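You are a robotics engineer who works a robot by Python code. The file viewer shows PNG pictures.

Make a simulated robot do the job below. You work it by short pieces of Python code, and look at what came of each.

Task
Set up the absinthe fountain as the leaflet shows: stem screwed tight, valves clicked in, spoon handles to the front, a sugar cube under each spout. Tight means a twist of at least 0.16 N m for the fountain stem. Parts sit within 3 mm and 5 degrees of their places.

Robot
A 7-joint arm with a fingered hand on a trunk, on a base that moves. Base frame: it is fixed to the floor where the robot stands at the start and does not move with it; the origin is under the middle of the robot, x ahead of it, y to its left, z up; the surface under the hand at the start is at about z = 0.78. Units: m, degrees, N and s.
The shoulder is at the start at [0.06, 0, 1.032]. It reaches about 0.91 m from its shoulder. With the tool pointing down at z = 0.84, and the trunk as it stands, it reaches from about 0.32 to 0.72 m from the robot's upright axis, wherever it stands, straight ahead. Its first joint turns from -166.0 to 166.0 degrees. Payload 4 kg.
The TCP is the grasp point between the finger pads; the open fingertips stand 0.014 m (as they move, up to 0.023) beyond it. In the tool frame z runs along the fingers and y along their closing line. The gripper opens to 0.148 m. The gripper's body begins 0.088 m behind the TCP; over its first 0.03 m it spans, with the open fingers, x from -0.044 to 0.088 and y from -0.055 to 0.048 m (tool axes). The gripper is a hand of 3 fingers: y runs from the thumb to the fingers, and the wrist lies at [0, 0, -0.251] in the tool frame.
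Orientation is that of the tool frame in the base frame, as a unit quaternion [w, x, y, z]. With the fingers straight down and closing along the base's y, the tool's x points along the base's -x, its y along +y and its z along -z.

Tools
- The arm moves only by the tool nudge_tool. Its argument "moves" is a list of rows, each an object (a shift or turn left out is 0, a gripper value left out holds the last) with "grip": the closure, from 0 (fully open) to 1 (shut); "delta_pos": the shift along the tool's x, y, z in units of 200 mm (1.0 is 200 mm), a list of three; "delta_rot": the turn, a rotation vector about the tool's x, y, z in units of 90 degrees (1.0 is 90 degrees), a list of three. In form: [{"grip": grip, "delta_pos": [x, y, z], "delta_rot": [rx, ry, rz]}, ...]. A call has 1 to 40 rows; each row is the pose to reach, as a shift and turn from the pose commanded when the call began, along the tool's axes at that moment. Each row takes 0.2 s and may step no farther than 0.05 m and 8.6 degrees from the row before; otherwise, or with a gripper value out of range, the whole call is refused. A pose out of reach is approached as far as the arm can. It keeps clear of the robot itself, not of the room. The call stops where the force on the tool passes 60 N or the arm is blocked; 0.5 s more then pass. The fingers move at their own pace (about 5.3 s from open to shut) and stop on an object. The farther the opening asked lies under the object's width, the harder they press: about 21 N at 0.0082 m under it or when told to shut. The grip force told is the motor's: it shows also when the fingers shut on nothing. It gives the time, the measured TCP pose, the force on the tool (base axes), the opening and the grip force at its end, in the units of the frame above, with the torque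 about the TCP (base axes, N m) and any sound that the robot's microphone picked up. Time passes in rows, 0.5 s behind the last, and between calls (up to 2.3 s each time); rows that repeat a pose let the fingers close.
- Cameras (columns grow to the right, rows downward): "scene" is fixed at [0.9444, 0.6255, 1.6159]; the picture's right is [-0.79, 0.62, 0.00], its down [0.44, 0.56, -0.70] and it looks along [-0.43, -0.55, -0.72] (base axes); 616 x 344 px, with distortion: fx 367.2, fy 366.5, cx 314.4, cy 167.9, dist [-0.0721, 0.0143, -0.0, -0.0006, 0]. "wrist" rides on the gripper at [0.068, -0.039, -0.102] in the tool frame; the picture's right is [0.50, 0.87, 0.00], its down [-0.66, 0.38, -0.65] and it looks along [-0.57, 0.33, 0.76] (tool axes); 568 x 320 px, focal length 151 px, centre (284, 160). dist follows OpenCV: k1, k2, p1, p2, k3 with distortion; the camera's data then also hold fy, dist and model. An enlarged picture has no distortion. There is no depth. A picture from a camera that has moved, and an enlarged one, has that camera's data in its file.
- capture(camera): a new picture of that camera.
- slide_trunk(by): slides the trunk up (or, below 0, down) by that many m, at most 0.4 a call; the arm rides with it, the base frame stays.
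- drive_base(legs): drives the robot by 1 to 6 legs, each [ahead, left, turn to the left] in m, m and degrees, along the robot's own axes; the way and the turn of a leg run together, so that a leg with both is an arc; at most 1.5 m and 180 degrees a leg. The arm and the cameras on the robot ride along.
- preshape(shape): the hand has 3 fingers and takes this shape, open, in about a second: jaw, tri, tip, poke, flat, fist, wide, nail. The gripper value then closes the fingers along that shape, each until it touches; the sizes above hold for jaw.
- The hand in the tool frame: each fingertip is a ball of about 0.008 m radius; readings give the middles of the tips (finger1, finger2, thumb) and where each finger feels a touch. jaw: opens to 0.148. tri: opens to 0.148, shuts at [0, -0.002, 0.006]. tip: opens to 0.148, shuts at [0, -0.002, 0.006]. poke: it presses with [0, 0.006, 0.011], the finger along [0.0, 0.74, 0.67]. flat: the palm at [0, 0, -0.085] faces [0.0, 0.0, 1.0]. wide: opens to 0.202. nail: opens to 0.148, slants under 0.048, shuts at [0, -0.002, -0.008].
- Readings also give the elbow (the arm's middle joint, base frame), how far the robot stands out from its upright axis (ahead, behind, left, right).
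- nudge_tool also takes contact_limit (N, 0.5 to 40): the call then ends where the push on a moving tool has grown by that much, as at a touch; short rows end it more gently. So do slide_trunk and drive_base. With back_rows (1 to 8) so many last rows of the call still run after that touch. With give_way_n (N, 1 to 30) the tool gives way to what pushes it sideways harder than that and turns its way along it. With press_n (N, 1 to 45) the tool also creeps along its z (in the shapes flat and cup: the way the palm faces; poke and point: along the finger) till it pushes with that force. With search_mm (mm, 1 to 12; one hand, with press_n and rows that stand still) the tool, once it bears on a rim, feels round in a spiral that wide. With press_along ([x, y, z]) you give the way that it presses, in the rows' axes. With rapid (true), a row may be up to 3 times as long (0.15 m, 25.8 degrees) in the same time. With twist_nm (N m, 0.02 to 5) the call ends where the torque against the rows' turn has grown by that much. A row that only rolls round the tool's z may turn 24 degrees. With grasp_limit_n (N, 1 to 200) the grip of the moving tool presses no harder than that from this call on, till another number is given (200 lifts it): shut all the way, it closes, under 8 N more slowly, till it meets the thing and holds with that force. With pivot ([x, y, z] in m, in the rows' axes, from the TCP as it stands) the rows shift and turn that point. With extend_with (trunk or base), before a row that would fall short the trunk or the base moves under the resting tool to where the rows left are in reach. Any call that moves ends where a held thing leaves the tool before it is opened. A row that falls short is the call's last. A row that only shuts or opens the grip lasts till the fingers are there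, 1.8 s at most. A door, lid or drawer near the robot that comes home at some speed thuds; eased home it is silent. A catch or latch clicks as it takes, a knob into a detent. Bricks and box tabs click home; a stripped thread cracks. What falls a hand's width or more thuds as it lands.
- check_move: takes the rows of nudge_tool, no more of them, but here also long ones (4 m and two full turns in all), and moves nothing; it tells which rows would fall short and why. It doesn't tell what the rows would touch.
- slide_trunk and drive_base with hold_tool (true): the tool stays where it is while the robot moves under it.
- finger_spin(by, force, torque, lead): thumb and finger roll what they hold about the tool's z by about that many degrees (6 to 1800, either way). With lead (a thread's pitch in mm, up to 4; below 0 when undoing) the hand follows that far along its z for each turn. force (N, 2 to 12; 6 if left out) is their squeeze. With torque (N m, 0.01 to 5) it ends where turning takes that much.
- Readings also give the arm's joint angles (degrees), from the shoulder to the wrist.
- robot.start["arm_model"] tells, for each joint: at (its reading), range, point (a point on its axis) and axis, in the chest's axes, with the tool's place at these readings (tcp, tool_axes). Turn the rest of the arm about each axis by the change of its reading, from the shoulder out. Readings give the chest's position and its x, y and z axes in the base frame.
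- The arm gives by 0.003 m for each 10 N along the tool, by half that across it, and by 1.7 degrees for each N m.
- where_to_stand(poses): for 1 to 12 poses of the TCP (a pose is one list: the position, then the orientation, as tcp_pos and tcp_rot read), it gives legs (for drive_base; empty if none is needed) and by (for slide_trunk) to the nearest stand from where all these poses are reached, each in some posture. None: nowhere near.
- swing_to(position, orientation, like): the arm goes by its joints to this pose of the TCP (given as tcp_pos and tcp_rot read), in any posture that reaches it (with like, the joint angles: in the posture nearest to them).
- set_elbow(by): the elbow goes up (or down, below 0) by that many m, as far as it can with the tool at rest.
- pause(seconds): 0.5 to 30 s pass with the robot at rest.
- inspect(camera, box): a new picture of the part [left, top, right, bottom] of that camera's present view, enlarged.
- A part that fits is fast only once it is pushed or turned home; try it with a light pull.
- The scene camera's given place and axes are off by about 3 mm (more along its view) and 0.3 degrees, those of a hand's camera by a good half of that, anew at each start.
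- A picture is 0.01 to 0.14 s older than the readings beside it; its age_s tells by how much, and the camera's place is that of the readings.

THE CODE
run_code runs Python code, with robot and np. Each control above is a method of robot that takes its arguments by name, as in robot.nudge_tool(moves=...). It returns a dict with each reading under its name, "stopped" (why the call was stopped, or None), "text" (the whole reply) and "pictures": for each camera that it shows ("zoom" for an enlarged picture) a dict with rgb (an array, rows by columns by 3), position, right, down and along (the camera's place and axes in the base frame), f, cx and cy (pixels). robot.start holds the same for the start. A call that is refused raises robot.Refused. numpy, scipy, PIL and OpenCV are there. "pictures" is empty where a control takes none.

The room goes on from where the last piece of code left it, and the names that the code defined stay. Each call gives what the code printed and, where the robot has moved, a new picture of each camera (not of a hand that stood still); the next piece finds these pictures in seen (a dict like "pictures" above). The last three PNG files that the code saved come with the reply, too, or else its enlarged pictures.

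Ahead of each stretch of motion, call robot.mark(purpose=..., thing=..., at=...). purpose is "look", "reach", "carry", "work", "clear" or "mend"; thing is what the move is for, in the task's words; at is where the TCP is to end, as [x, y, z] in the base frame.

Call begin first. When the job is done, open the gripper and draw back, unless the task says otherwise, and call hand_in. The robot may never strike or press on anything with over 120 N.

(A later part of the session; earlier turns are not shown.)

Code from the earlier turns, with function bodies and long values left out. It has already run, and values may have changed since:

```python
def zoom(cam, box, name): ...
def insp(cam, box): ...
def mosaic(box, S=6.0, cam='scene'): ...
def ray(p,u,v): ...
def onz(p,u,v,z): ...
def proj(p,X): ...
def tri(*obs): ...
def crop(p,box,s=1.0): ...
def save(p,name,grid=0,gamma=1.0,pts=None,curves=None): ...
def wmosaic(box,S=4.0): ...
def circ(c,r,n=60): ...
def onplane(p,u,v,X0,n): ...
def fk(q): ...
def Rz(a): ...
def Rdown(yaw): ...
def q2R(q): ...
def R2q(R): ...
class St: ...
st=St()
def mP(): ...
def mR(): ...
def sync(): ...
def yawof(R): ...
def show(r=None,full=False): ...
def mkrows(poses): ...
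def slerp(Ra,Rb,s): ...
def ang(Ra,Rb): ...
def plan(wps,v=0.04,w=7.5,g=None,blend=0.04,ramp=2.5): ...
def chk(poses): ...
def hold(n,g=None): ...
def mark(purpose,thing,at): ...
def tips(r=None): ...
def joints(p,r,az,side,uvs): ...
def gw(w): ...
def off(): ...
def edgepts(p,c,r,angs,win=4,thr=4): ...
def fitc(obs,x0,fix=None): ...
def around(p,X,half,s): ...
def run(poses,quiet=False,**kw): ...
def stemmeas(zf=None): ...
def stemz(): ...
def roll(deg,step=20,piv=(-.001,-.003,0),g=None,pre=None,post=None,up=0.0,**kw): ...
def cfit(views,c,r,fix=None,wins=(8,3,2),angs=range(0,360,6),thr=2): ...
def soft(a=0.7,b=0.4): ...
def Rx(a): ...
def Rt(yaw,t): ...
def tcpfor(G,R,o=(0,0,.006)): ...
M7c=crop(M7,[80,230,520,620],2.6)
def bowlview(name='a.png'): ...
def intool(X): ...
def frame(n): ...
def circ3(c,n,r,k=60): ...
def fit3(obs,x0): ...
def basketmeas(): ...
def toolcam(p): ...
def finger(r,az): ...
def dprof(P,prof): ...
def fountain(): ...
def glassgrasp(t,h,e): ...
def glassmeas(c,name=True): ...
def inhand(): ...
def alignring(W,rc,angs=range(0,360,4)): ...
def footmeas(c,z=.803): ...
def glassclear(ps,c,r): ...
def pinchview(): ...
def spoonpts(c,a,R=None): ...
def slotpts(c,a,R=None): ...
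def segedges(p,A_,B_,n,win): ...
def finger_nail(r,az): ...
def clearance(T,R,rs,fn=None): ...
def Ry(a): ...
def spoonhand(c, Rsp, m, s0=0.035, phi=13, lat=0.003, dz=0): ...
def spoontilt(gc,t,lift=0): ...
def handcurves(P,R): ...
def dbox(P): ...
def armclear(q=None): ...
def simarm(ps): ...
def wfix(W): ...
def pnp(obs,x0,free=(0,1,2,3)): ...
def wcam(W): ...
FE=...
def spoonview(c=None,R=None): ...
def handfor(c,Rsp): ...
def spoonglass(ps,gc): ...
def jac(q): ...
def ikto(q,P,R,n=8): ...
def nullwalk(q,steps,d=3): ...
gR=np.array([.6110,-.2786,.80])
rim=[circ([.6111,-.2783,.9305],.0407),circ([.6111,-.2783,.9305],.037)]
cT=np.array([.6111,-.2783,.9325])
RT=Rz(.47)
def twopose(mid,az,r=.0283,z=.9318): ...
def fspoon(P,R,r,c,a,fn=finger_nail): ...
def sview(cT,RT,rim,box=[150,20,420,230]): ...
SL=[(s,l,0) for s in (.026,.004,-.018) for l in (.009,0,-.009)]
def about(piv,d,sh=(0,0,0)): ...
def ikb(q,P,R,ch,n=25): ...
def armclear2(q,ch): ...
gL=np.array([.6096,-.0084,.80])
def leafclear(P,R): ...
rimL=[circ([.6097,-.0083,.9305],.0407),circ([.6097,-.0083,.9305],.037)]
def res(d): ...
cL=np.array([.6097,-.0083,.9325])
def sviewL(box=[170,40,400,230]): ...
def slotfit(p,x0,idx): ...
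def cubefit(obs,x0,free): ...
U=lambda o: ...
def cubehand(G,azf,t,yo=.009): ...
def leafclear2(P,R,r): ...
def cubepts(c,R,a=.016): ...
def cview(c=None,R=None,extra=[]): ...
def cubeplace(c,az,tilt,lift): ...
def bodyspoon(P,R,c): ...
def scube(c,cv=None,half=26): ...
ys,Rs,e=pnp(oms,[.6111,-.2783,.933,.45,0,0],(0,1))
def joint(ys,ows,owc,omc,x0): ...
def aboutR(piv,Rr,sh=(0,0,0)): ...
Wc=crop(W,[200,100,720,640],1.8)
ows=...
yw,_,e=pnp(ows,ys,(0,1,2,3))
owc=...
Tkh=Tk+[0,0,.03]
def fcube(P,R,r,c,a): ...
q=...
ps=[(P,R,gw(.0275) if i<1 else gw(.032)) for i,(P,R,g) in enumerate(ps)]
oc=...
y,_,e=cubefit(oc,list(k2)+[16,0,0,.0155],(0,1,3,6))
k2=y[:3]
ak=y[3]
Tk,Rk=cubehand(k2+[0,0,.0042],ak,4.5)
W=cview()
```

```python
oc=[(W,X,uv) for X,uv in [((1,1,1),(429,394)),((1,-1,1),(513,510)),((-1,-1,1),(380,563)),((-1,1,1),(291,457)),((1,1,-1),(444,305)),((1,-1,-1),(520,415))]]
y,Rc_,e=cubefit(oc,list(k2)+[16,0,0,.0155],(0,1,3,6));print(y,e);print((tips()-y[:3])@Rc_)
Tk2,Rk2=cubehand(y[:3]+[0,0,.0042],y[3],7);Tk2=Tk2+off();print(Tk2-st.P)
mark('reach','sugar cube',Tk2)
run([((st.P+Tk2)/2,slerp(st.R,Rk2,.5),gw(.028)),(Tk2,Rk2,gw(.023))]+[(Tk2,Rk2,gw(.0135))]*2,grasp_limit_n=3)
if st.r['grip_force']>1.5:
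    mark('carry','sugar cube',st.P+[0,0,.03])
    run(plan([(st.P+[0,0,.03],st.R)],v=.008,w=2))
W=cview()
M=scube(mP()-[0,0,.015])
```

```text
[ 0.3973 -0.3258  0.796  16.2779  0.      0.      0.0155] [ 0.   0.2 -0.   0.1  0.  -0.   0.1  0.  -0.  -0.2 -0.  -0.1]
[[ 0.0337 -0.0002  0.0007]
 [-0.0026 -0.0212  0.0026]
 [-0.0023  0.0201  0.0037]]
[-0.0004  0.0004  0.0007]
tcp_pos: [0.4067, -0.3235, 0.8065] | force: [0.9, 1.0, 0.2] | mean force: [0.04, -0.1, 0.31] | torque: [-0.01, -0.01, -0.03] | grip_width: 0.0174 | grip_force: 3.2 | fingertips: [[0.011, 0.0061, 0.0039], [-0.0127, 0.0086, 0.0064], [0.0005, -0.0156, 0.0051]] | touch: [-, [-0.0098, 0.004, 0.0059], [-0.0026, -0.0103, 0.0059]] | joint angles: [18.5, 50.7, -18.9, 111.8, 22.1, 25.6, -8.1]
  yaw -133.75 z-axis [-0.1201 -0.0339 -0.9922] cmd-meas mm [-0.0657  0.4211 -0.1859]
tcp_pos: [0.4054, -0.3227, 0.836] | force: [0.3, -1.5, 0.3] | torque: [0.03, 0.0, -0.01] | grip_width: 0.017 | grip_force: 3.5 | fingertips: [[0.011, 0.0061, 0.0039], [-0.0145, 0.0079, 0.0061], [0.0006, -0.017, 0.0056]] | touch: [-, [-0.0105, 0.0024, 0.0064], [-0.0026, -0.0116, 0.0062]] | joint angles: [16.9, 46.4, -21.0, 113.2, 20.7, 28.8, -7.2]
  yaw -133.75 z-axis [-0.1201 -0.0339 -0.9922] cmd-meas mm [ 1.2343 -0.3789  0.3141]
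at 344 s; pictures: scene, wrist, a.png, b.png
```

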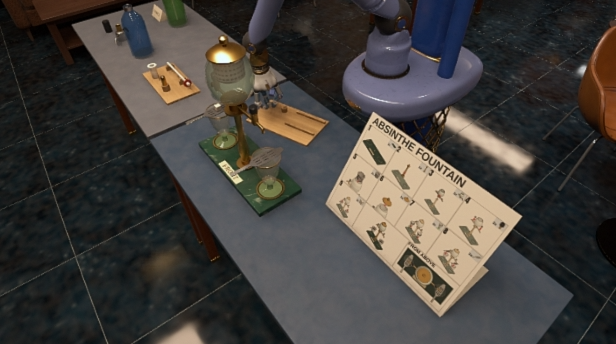

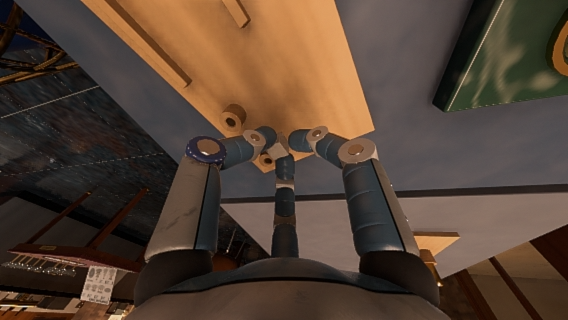

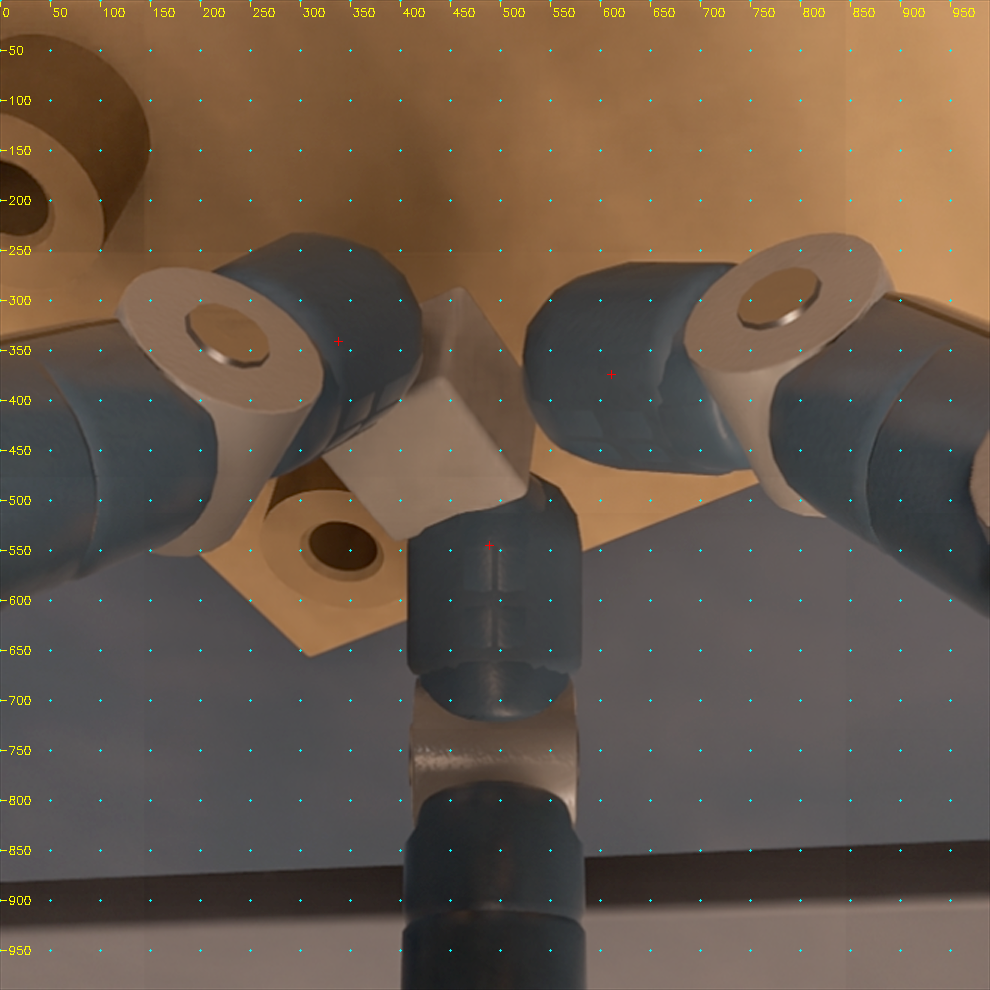

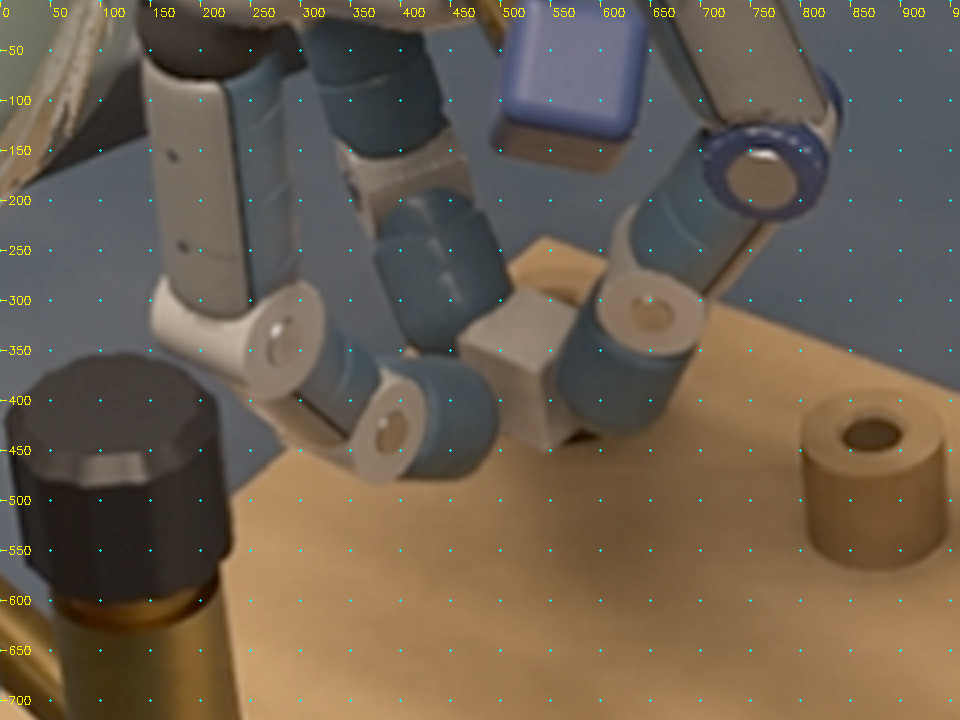

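```python
oc=[(W,X,uv) for X,uv in [((1,1,1),(445,376)),((1,-1,1),(528,492)),((-1,-1,1),(395,543)),((1,1,-1),(464,285))]]
x=list(y[:3]+[0,0,.0305])+[18,0,0,.0156]
print(cubefit(oc,x,range(6))[::2])
yc,Rc_,e=cubefit(oc,x,(0,1,3,4));print(yc,e);print((tips()-yc[:3])@Rc_)
hc=mR().T@(yc[:3]-mP());hR=mR().T@Rc_
Tp,Rp=cubeplace(cL,90.47,4.5,.006);print(Tp,yawof(Rp),Rp[:,2])
T0,R0_=cubeplace(cL,90.47,4.5,0);print(clearance(T0,R0_,[.016]*3),fspoon(T0,R0_,.016,cL,.47,finger))
ps=plan([(st.P+[.004,.04,.04],slerp(st.R,Rp,.1)),([.46,-.03,.955],slerp(st.R,Rp,.6)),([.535,.07,.968],slerp(st.R,Rp,.85)),([Tp[0],.075,.966],Rp),(Tp+[0,.025,.002],Rp)],v=.024,w=7.5,blend=[.025,.07,.04,.04],ramp=2)
for (P,R,g),q in zip(ps+[(Tp,Rp,0)],simarm(ps+[(Tp,Rp,0)])):
    print(np.round(P,4),clearance(P,R,[.016]*3),fspoon(P,R,.016,cL,.47,finger),glassclear([(P,R,0)],gL,.016),bodyspoon(P,R,cL),bodyspoon(P,R,cT),fspoon(P,R,.016,cT,.47,finger).min(),leafclear2(P,R,.016),armclear(q))
print(q);chk(ps)
```

```text
(array([ 0.397 , -0.3249,  0.8258, 16.584 ,  1.4056, -1.3591,  0.0156]), array([ 0. , -0. , -0. ,  0.1,  0. , -0. , -0. , -0. ]))
[ 0.3972 -0.3242  0.8265 16.2964  1.3262  0.      0.0156] [ 0.1  0.1  0.   0.1  0.  -0.  -0.1 -0.2]
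[[ 0.0202 -0.0006  0.0045]
 [-0.0011 -0.0149  0.0045]
 [-0.0004  0.0142  0.0049]]
[0.6105 0.0012 0.9565] -59.581742471590374 [ 0.0003 -0.1795 -0.9838]
[ 3.3 45.2 19.3 17.3] [2.4 5.4 5.4]
[ 0.4071 -0.3189  0.8405] [129.7 171.5 214.9 220.4] [295.4 352.2 308.5] 282.9 225 92 94.8 337 129.2
[ 0.4083 -0.3065  0.8529] [122.  163.5 204.5 215.5] [280.5 339.8 298.4] 268.6 215 90 90.8 323 121.6
[ 0.4102 -0.2893  0.8685] [108.1 155.8 192.3 209.1] [260.2 323.3 285.3] 249.3 203 90 87.5 305 110.1
[ 0.4134 -0.2694  0.88  ] [ 93.3 148.3 181.5 197.2] [237.4 302.9 269.8] 228.1 189 90 87.3 284 95.4
[ 0.4175 -0.2477  0.8873] [ 78.9 133.3 173.  185.3] [213.5 280.5 252.6] 205.9 175 92 93.1 262 80.9
[ 0.4218 -0.2258  0.8941] [ 66.6 119.2 163.  174.6] [189.9 258.1 235.9] 184.4 162 98 104.4 239 68.6
[ 0.4261 -0.204   0.9009] [ 56.9 108.2 149.2 164.6] [167.  235.9 220.1] 163.8 152 108 112.1 218 59.0
[ 0.4303 -0.1821  0.9077] [ 50.5 100.9 132.9 156.2] [145.1 213.9 205.4] 144.6 144 121 113.2 196 52.5
[ 0.4346 -0.1603  0.9145] [ 47.4  98.  118.5 149.6] [124.5 192.2 188.3] 127.3 140 136 119.0 175 49.4
[ 0.4389 -0.1384  0.9213] [ 48.7  99.2 106.4 144.8] [105.9 171.  170.2] 112.3 128 152 129.1 155 50.7
[ 0.4431 -0.1165  0.9281] [ 53.8 102.6  97.1 142.3] [ 90.3 150.5 153.2] 100.3 118 170 142.7 135 55.8
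[ 0.4474 -0.0947  0.9349] [ 61.5 107.3  91.1 141.9] [ 79.1 130.9 137.5] 92.2 110 189 159.0 115 64.4
[ 0.4522 -0.0729  0.9415] [ 66.7 109.5  88.3 143.4] [ 73.3 112.3 123.3] 87.6 107 209 177.0 97 75.8
[ 0.4588 -0.0513  0.9474] [ 73.2 108.2  88.1 145.6] [ 69.5  94.2 110. ] 84.0 106 228 195.5 81 87.9
[ 0.4674 -0.0303  0.9525] [ 77.4 104.2  90.5 148.3] [65.  76.7 97.6] 79.8 108 246 214.1 69 100.4
[ 0.4779 -0.01    0.9567] [ 74.7 102.9  83.1 144.2] [62.2 61.1 86.7] 75.2 110 263 231.7 61 113.1
[0.4901 0.0096 0.96  ] [ 69.4 104.3  72.  138.1] [58.4 49.5 75.8] 62.8 115 279 248.8 59 125.8
[0.5037 0.0283 0.9626] [ 65.8 108.4  56.7 127.5] [59.  41.2 67.7] 53.7 119 294 266.1 62 138.6
[0.518  0.0465 0.9649] [ 66.2 115.2  46.9 119.4] [66.3 43.1 65. ] 49.2 125 309 284.0 70 150.8
[0.5358 0.0613 0.9666] [ 66.4 113.1  42.4 110.8] [74.3 50.2 64.4] 45.9 130 322 298.5 82 156.8
[0.5572 0.0701 0.9672] [ 64.  109.1  42.5  99.2] [76.5 53.3 63.7] 41.8 132 329 306.7 97 158.9
[0.5803 0.073  0.9668] [ 59.8 104.4  47.4  82.2] [76.2 53.9 58.8] 37.6 133 329 309.7 114 157.7
[0.6028 0.0697 0.9655] [53.7 99.1 54.8 63.2] [70.2 49.2 51.9] 33.8 129 324 308.3 130 153.2
[0.6105 0.049  0.962 ] [35.5 84.8 44.  42.2] [48.9 30.6 31.7] 20.6 121 304 288.2 135 135.7
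[0.6105 0.0318 0.9594] [23.  75.  32.8 30.8] [32.2 17.3 18.1] 16.5 115 287 270.9 137 122.0
[0.6105 0.0262 0.9585] [19.9 70.8 29.6 27.7] [26.8 14.2 14.7] 13.1 113 282 265.2 137 117.6
[0.6105 0.0012 0.9565] [ 2.6 45.7 20.4 18.4] [ 7.8 11.3 11.3] 13.4 107 258 240.2 145 95.4
[-21.1835  43.7689 -11.6664  84.6378  -2.527   54.4565 -16.3606]
26 rows: every row is in reach
fingertips at the last pose, as now bent (base frame): [[0.61, 0.038, 0.953], [0.624, 0.018, 0.955], [0.596, 0.017, 0.955]]
at 344 s; pictures: scene, wrist
```

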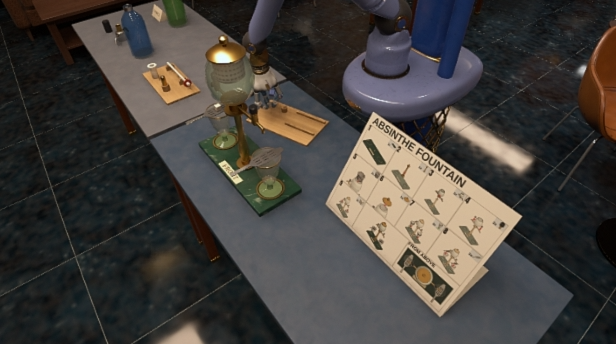

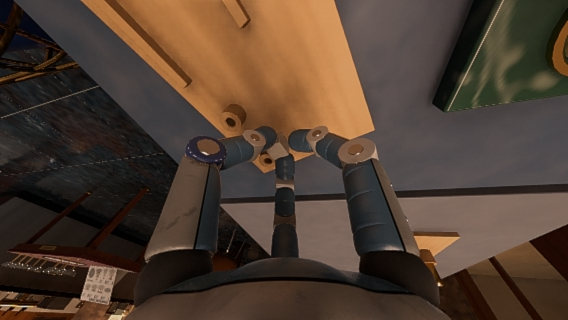

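```python
Tp,Rp=cubeplace(cL,90.47,5.3,.006)
ps=plan([(st.P+[.004,.04,.04],slerp(st.R,Rp,.1)),([.46,-.03,.955],slerp(st.R,Rp,.6)),([.535,.065,.968],slerp(st.R,Rp,.85)),([Tp[0],.07,.966],Rp),(Tp+[0,.025,.002],Rp)],v=.024,w=7.5,blend=[.025,.07,.04,.04],ramp=2)
mark('carry','sugar cube',Tp-[0,0,.006])
r=run(ps)
if not r['stopped']: run(plan([(Tp+[0,.001,0],Rp)],v=.005,w=3),contact_limit=3)
W=wcam(wmosaic([200,70,380,230],6));save(W,'a.png',50,.7,curves=[spoonpts(cL+[0,0,.0005],.47)])
M=scube(cL);print(mP()+mR()@hc)
```

```text
tcp_pos: [0.6096, 0.027, 0.9607] | force: [0.0, 0.6, -1.6] | torque: [0.0, -0.03, 0.0] | grip_width: 0.017 | grip_force: 1.9 | fingertips: [[0.011, 0.0061, 0.0039], [-0.0145, 0.0079, 0.0061], [0.0006, -0.017, 0.0056]] | touch: [-, [-0.0101, 0.0035, 0.0059], [-0.0032, -0.0116, 0.0057]] | joint angles: [-24.0, 44.5, -11.8, 82.5, -2.8, 56.3, -13.6]
  yaw -59.36 z-axis [ 0.0056 -0.1911 -0.9816] cmd-meas mm [ 0.8511 -0.5588 -2.2136]
tcp_pos: [0.6107, 0.002, 0.9565] | force: [-0.8, -0.2, 0.4] | torque: [-0.01, -0.03, -0.03] | grip_width: 0.017 | grip_force: 3.2 | fingertips: [[0.011, 0.0061, 0.0039], [-0.0145, 0.0079, 0.0061], [0.0006, -0.017, 0.0056]] | touch: [-, [-0.0117, 0.0025, 0.006], [-0.003, -0.0116, 0.006]] | joint angles: [-21.8, 43.8, -11.9, 84.4, -3.0, 54.8, -15.7]
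  yaw -59.52 z-axis [ 0.0009 -0.1909 -0.9816] cmd-meas mm [-0.2489  0.4412 -0.0136]
[ 0.61   -0.007   0.9476]
at 351 s; pictures: scene, wrist, a.png, b.png
```

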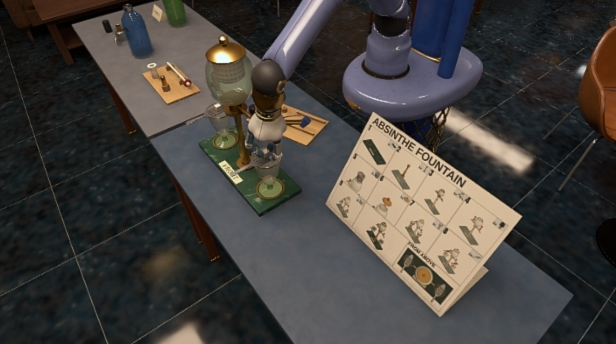

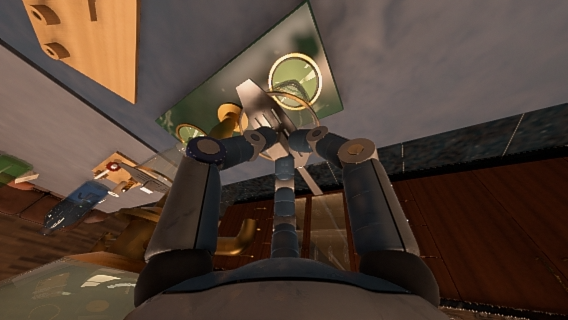

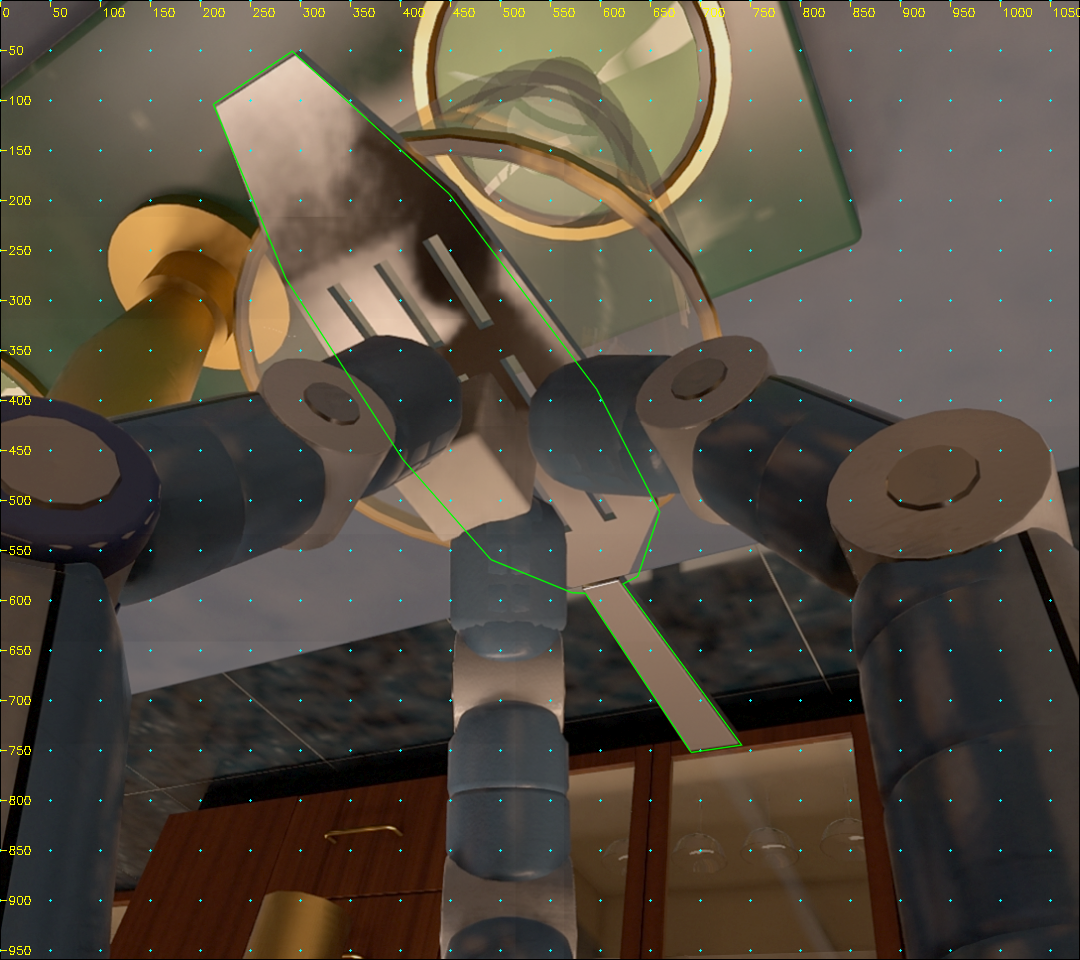

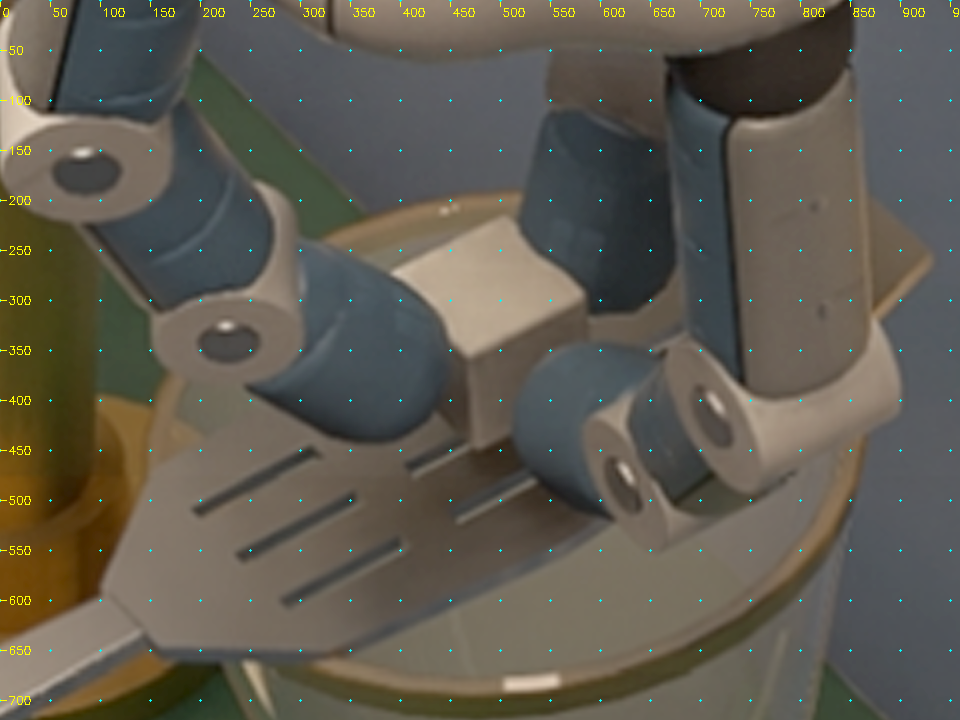

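```python
oms=[(M,SL[i],uv) for i,uv in {0:(345,574),1:(301,527),2:(257,483)}.items()]+[(M,FE['tipL'],(934,257))]
ys,Rs,e=pnp(oms,[.6097,-.0083,.933,.5,0,0],(0,1));print('spoon scene',ys,e)
ows=[(W,FE[k],uv) for k,uv in dict(rootL=(618,581),rootR=(582,589),tipL=(295,55),tipR=(215,107),endL=(737,743),endR=(692,750)).items()]+[(W,SL[6],(459,283)),(W,SL[7],(410,305))]
print('spoon wrist',pnp(ows,ys,(0,1,2,3))[::2])
owc=[(W,X,uv) for X,uv in [((1,1,1),(476,431)),((1,-1,1),(532,508)),((-1,-1,1),(443,542)),((1,1,-1),(489,370))]]
omc=[(M,X,uv) for X,uv in [((1,-1,1),(468,358)),((1,1,1),(586,297)),((-1,1,1),(505,215)),((-1,-1,1),(389,274)),((1,-1,-1),(473,452))]]
xj,e=joint(ys,ows,owc,omc,list(mP()+mR()@hc)+[90.5,5,0]);print(xj,e)
Rj=Rz(xj[3])@Ry(xj[4])@Rx(xj[5]);print(cubepts(xj[:3],Rj,.0158)[1])
save(M,'b.png',50,.7,curves=cubepts(xj[:3],Rj,.0156))
```

```text
spoon scene [ 0.6105 -0.0085  0.933   0.5     0.      0.    ] [-0.1  0.2 -0.2  0.4 -0.2  0.3  0.6 -0.9]
spoon wrist (array([ 0.6101, -0.0091,  0.9315,  0.5008,  0.    ,  0.    ]), array([ 0.3, -0.2,  0.1,  0. , -0.5, -0.4, -0.1, -0.3,  0.2, -0.4, -0.6, -0.4,  0.3,  0.7,  0.4,  0.7]))
[ 0.6108 -0.0067  0.9487 91.0563  4.8539 -1.0491  0.0006  0.0005  0.0012] [ 0.5 -0.1  0.2  0.1 -0.4 -0.4 -0.2 -0.4  0.4 -0.5 -0.8 -0.4  0.4  0.6  0.4  0.7 -0.1  0.1 -0.1  0.2 -0.   0.1 -0.1  0.   0.1  0.1  0.2  0.1  0.2
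 -0.1 -0.1 -0.   0.1  0.4  0.1  0.1  0.1  0.1 -0.1 -0. ]
[[ 0.6029  0.0003  0.94  ]
 [ 0.6187  0.0007  0.9403]
 [ 0.619  -0.0151  0.9416]
 [ 0.6032 -0.0154  0.9413]
 [ 0.6029  0.0003  0.94  ]]
at 351 s; pictures: b.png
```

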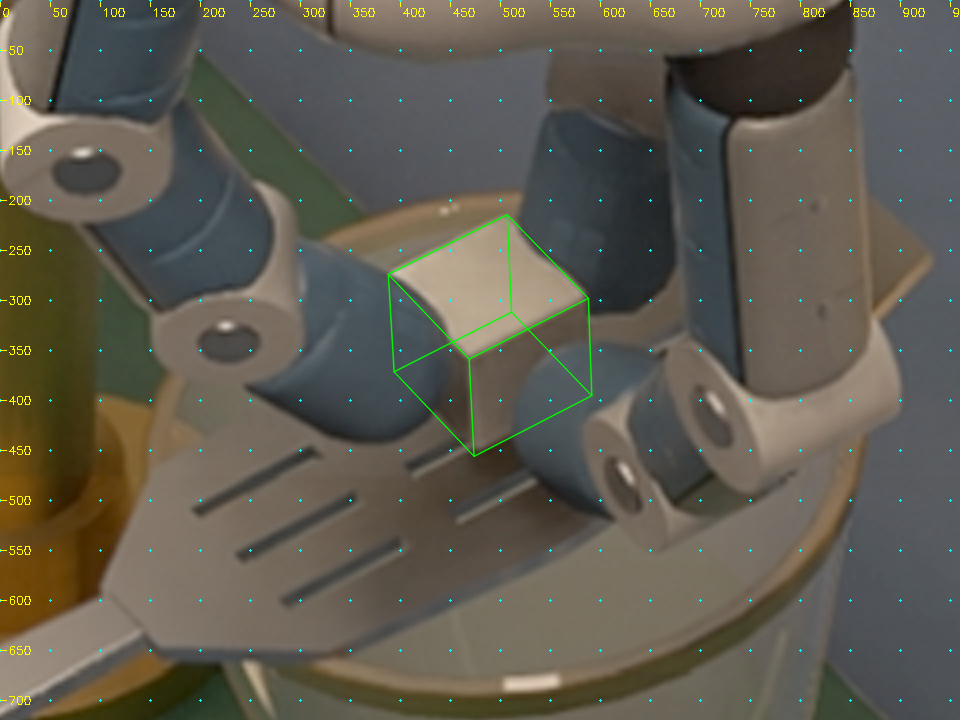

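```python
Tc,Rc=aboutR(xj[:3]-xj[6:9]+off(),Rz(-.3),[-.0009,-.0006,-.0066])
print(clearance(Tc-off()+xj[6:9],Rc,[.022]*3),fspoon(Tc-off()+xj[6:9],Rc,.016,cL,.47,finger),glassclear([(Tc-off()+xj[6:9],Rc,0)],gL,.022))
mark('carry','sugar cube',Tc)
r=run(plan([(Tc,Rc)],v=.0016,w=1.5),contact_limit=1.8)
if not r['stopped']:
    mark('clear','sugar cube',Tc)
    run(hold(1,gw(.0275)))
W=wcam(wmosaic([200,70,380,230],6));Wc=crop(W,[180,30,760,640],1.6);save(Wc,'a.png',50,.7)
M=scube(cL,cubepts([.6097,-.0082,.9409],RT,.0156))
```

```text
[ 5.3 47.3 20.4 18.7] [3.1 6.  5.9] 4.2
tcp_pos: [0.6089, 0.0025, 0.9515] | force: [-0.1, 0.2, -0.2] | torque: [-0.02, 0.0, -0.01] | grip_width: 0.017 | grip_force: 2.8 | fingertips: [[0.011, 0.0061, 0.0039], [-0.0145, 0.0079, 0.0061], [0.0006, -0.017, 0.0056]] | touch: [-, [-0.011, 0.0033, 0.0054], [-0.0025, -0.011, 0.0055]] | joint angles: [-21.9, 44.4, -12.0, 84.7, -2.9, 54.0, -15.2]
  yaw -59.78 z-axis [ 0.0032 -0.1902 -0.9817] cmd-meas mm [ 0.6993 -0.6613 -1.6136]
tcp_pos: [0.609, 0.0025, 0.9514] | force: [-0.2, 0.5, 0.3] | mean force: [0.21, -0.08, -0.26] | torque: [0.01, -0.03, 0.01] | grip_width: 0.0254 | grip_force: 0.0 | fingertips: [[0.0166, 0.0106, 0.006], [-0.0187, 0.0111, 0.0055], [0.0002, -0.0213, 0.0059]] | joint angles: [-21.9, 44.3, -12.0, 84.7, -2.9, 54.0, -15.2]
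  yaw -59.78 z-axis [ 0.0005 -0.1909 -0.9816] cmd-meas mm [ 0.5993 -0.6613 -1.5136]
at 354 s; pictures: scene, wrist, a.png, b.png
```

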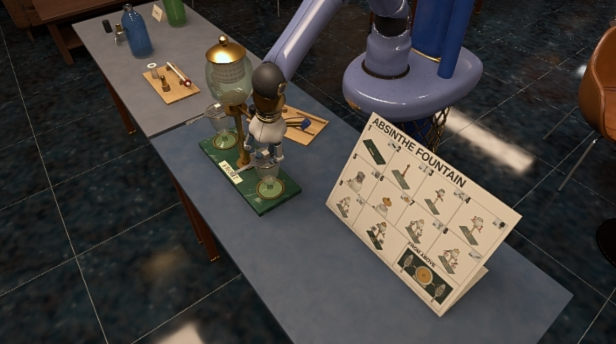

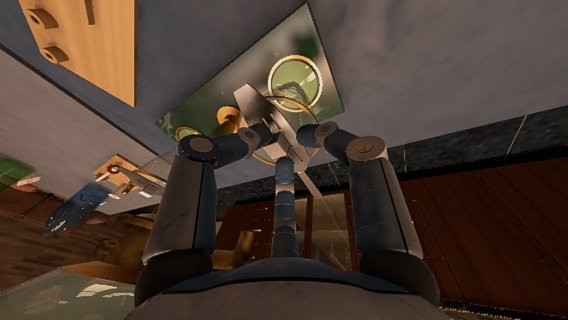

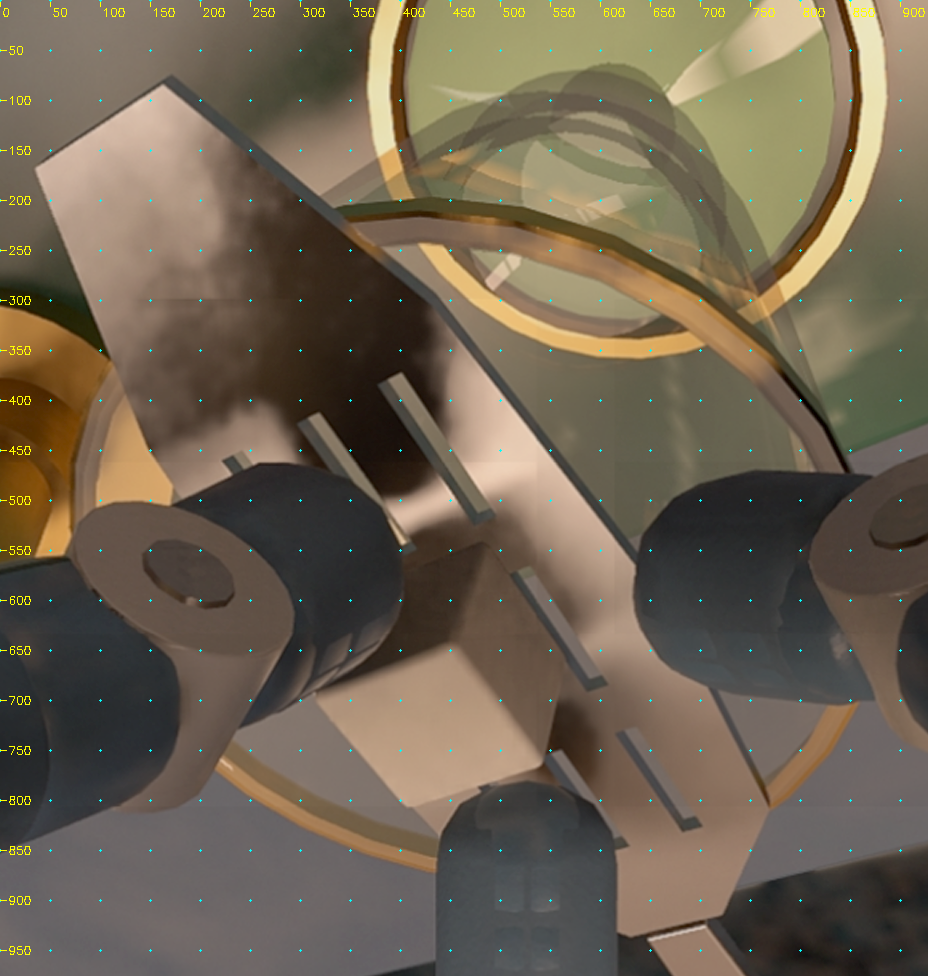

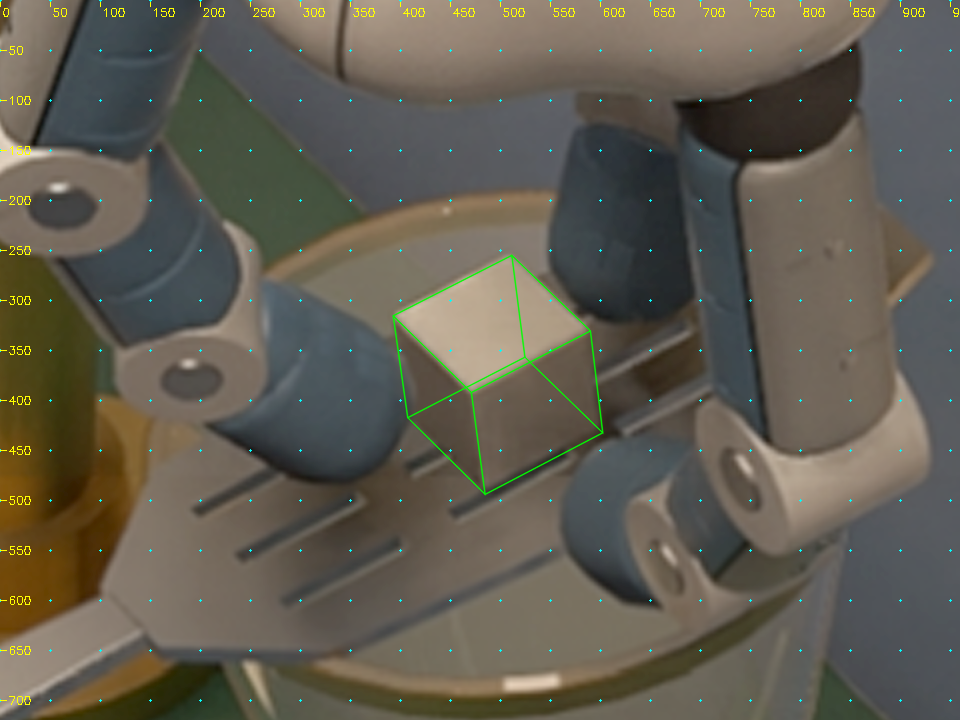

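```python
Te=np.array([.40,-.02,1.10]);Re=Rdown(-60)
ps=plan([(st.P+[0,.010,.011],st.R),(st.P+[-.002,.085,.028],st.R),([.515,.085,1.04],slerp(st.R,Re,.4)),(Te,Re)],v=.018,w=5,blend=[.006,.035,.05],ramp=5)
ps=[(P,R,gw(.0275) if i<1 else gw(.032) if i<6 else 0.) for i,(P,R,g) in enumerate(ps)]
ok=True
for i,((P,R,g),q) in enumerate(zip(ps,simarm(ps))):
    r_=.022 if i<6 else min(.082,.024+.0028*(i-5))
    row=(clearance(P,R,[r_]*3).min(),fspoon(P,R,r_,cL,.47,finger).min(),glassclear([(P,R,0)],gL,r_),fcube(P,R,r_,cL+[0,0,.0085],.47).min(),leafclear2(P,R,r_),armclear(q))
    print(np.round(P,3),np.array(row,float));ok&=min(row)>(2 if i<4 else 8)
print(clearance(Te,Re,[.082]*3),leafclear2(Te,Re,.082))
assert ok
mark('clear','absinthe fountain',Te)
run(ps,grasp_limit_n=200)
F=mosaic([175,25,310,220]);save(F,'b.png',0,.75)
```

```text
[0.61  0.003 0.951] [  5.6   6.7   3.8   3.  140.   99. ]
[0.61  0.007 0.955] [  9.6  10.4   6.6   3.3 140.  103.7]
[0.61  0.014 0.961] [ 15.2  16.   12.2   5.7 141.  111.5]
[0.609 0.026 0.964] [ 25.7  19.4  19.   12.8 139.  123.1]
[0.609 0.041 0.968] [ 35.8  28.1  25.3  26.5 137.  136.1]
[0.608 0.058 0.972] [ 49.1  42.2  33.   43.2 137.  151.1]
[0.603 0.074 0.978] [ 58.7  56.7  45.2  57.9 136.  166.5]
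[0.592 0.084 0.987] [ 61.9  69.1  56.9  69.  131.  179.3]
[0.578 0.086 0.998] [ 59.5  77.3  65.9  75.1 123.  186.6]
[0.563 0.086 1.007] [ 57.4  84.6  74.5  80.  116.  188.4]
[0.549 0.085 1.017] [ 58.   92.   84.   86.9 108.  191.1]
[0.534 0.083 1.027] [ 60.4  98.6  93.4  94.4 101.  193.3]
[0.519 0.078 1.036] [ 64.2 105.1 102.4 102.1  96.  194.4]
[0.505 0.072 1.044] [ 69.1 110.8 110.9 109.9  94.  194.7]
[0.492 0.063 1.052] [ 74.9 115.4 118.9 117.7  94.  194. ]
[0.479 0.052 1.059] [ 78.1 120.4 126.3 125.6  92.  192.6]
[0.467 0.041 1.065] [ 79.8 126.8 134.2 134.4  87.  191.8]
[0.455 0.03  1.071] [ 84.3 134.9 143.  144.6  83.  192.3]
[0.443 0.019 1.078] [ 91.8 144.1 152.6 155.6  80.  194.2]
[0.43  0.008 1.084] [ 94.7 153.9 163.  166.9  78.  197.5]
[ 0.419 -0.002  1.09 ] [ 94.7 163.4 172.9 177.4  78.  201.4]
[ 0.411 -0.01   1.094] [ 95.4 171.2 180.7 185.7  78.  205.1]
[ 0.405 -0.016  1.097] [ 96.  176.7 186.2 191.4  79.  208.1]
[ 0.401 -0.019  1.099] [ 96.1 179.8 189.1 194.4  79.  210.1]
[ 0.4  -0.02  1.1 ] [ 95.4 180.2 189.4 194.5  77.  210.7]
[143.5 198.5  92.8 198.3] 74
tcp_pos: [0.4007, -0.0199, 1.1006] | force: [-0.5, 1.4, -0.1] | torque: [0.02, 0.01, 0.0] | grip_width: 0.1463 | grip_force: 0.2 | fingertips: [[0.0719, 0.0405, 0.0061], [-0.0712, 0.042, 0.0061], [-0.0002, -0.0826, 0.0046]] | joint angles: [-26.0, -2.6, -15.0, 124.1, -0.8, 58.5, -18.6]
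  yaw -59.84 z-axis [-0.0027 -0.0007 -1.    ] cmd-meas mm [-0.7 -0.1 -0.6]
at 359 s; pictures: scene, wrist, b.png
```

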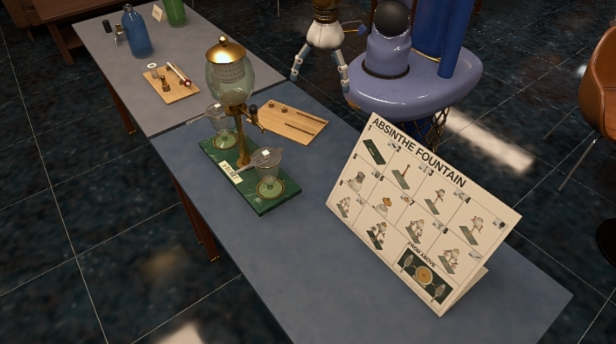

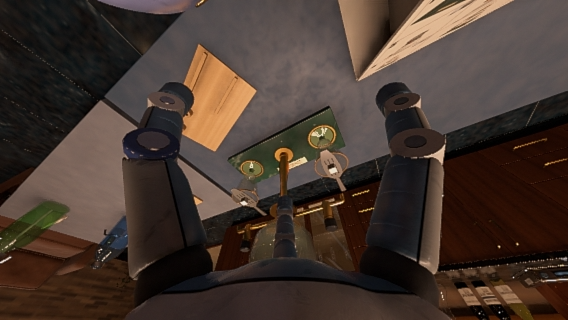

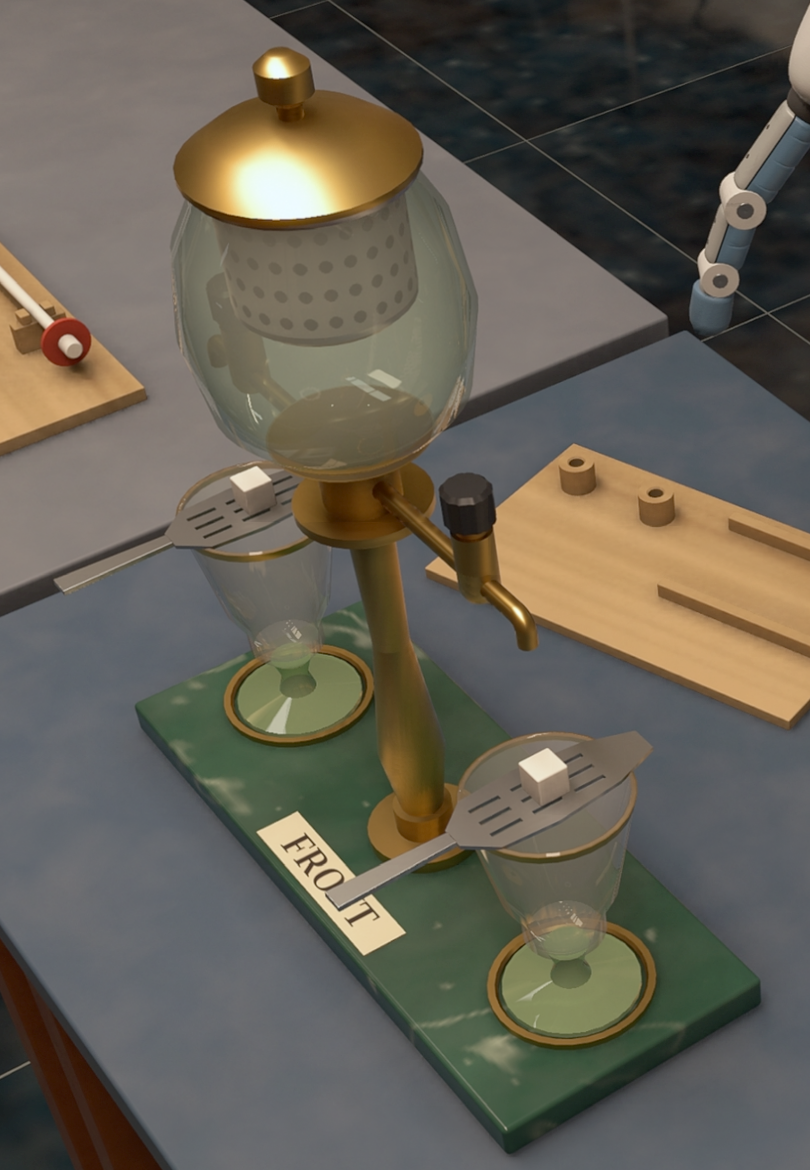

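```python
for c in (cL,cT): footmeas(c)
cv=rim[:1]+rimL[:1]+[spoonpts(cT+[0,0,.0005],.47),spoonpts(cL+[0,0,.0005],.47)]+cubepts([.6097,-.0082,.9409],RT,.0156)[:1]+cubepts([.6111,-.2782,.9409],RT,.0156)[:1]+[circ([.6097,-.0082,1.018],.0042)]
save(crop(F,[30,430,700,930],1.7),'a.png',0,.75,curves=cv,pts=[[.6092,-.0428,1.057],onz(M7c,930,1001,1.018)])
print('spout',onz(F,528,643,1.018),onz(M7c,930,1001,1.018))
Lf=mosaic([325,110,525,320]);save(crop(Lf,[380,560,1100,1240],1.5),'c.png',0,1)
W=wcam(wmosaic([205,95,375,265],6));save(W,'b.png',0,.6,curves=[np.array([[.6097,-.0082,.949],[.6097,-.0082,1.018]]),np.array([[.6111,-.2782,.949],[.6111,-.2782,1.018]])])
```

```text
foot [ 0.6089 -0.0091  0.803   0.0339] 0.00012 rim [ 0.6094 -0.0082  0.9305  0.0406] 0.00012
foot [ 0.6109 -0.279   0.803   0.0339] 0.00013 rim [ 0.6111 -0.2783  0.9305  0.0406] 0.00011
spout [ 0.609  -0.0082  1.018 ] [ 0.6098 -0.0074  1.018 ]
at 359 s; pictures: a.png, c.png, b.png
```

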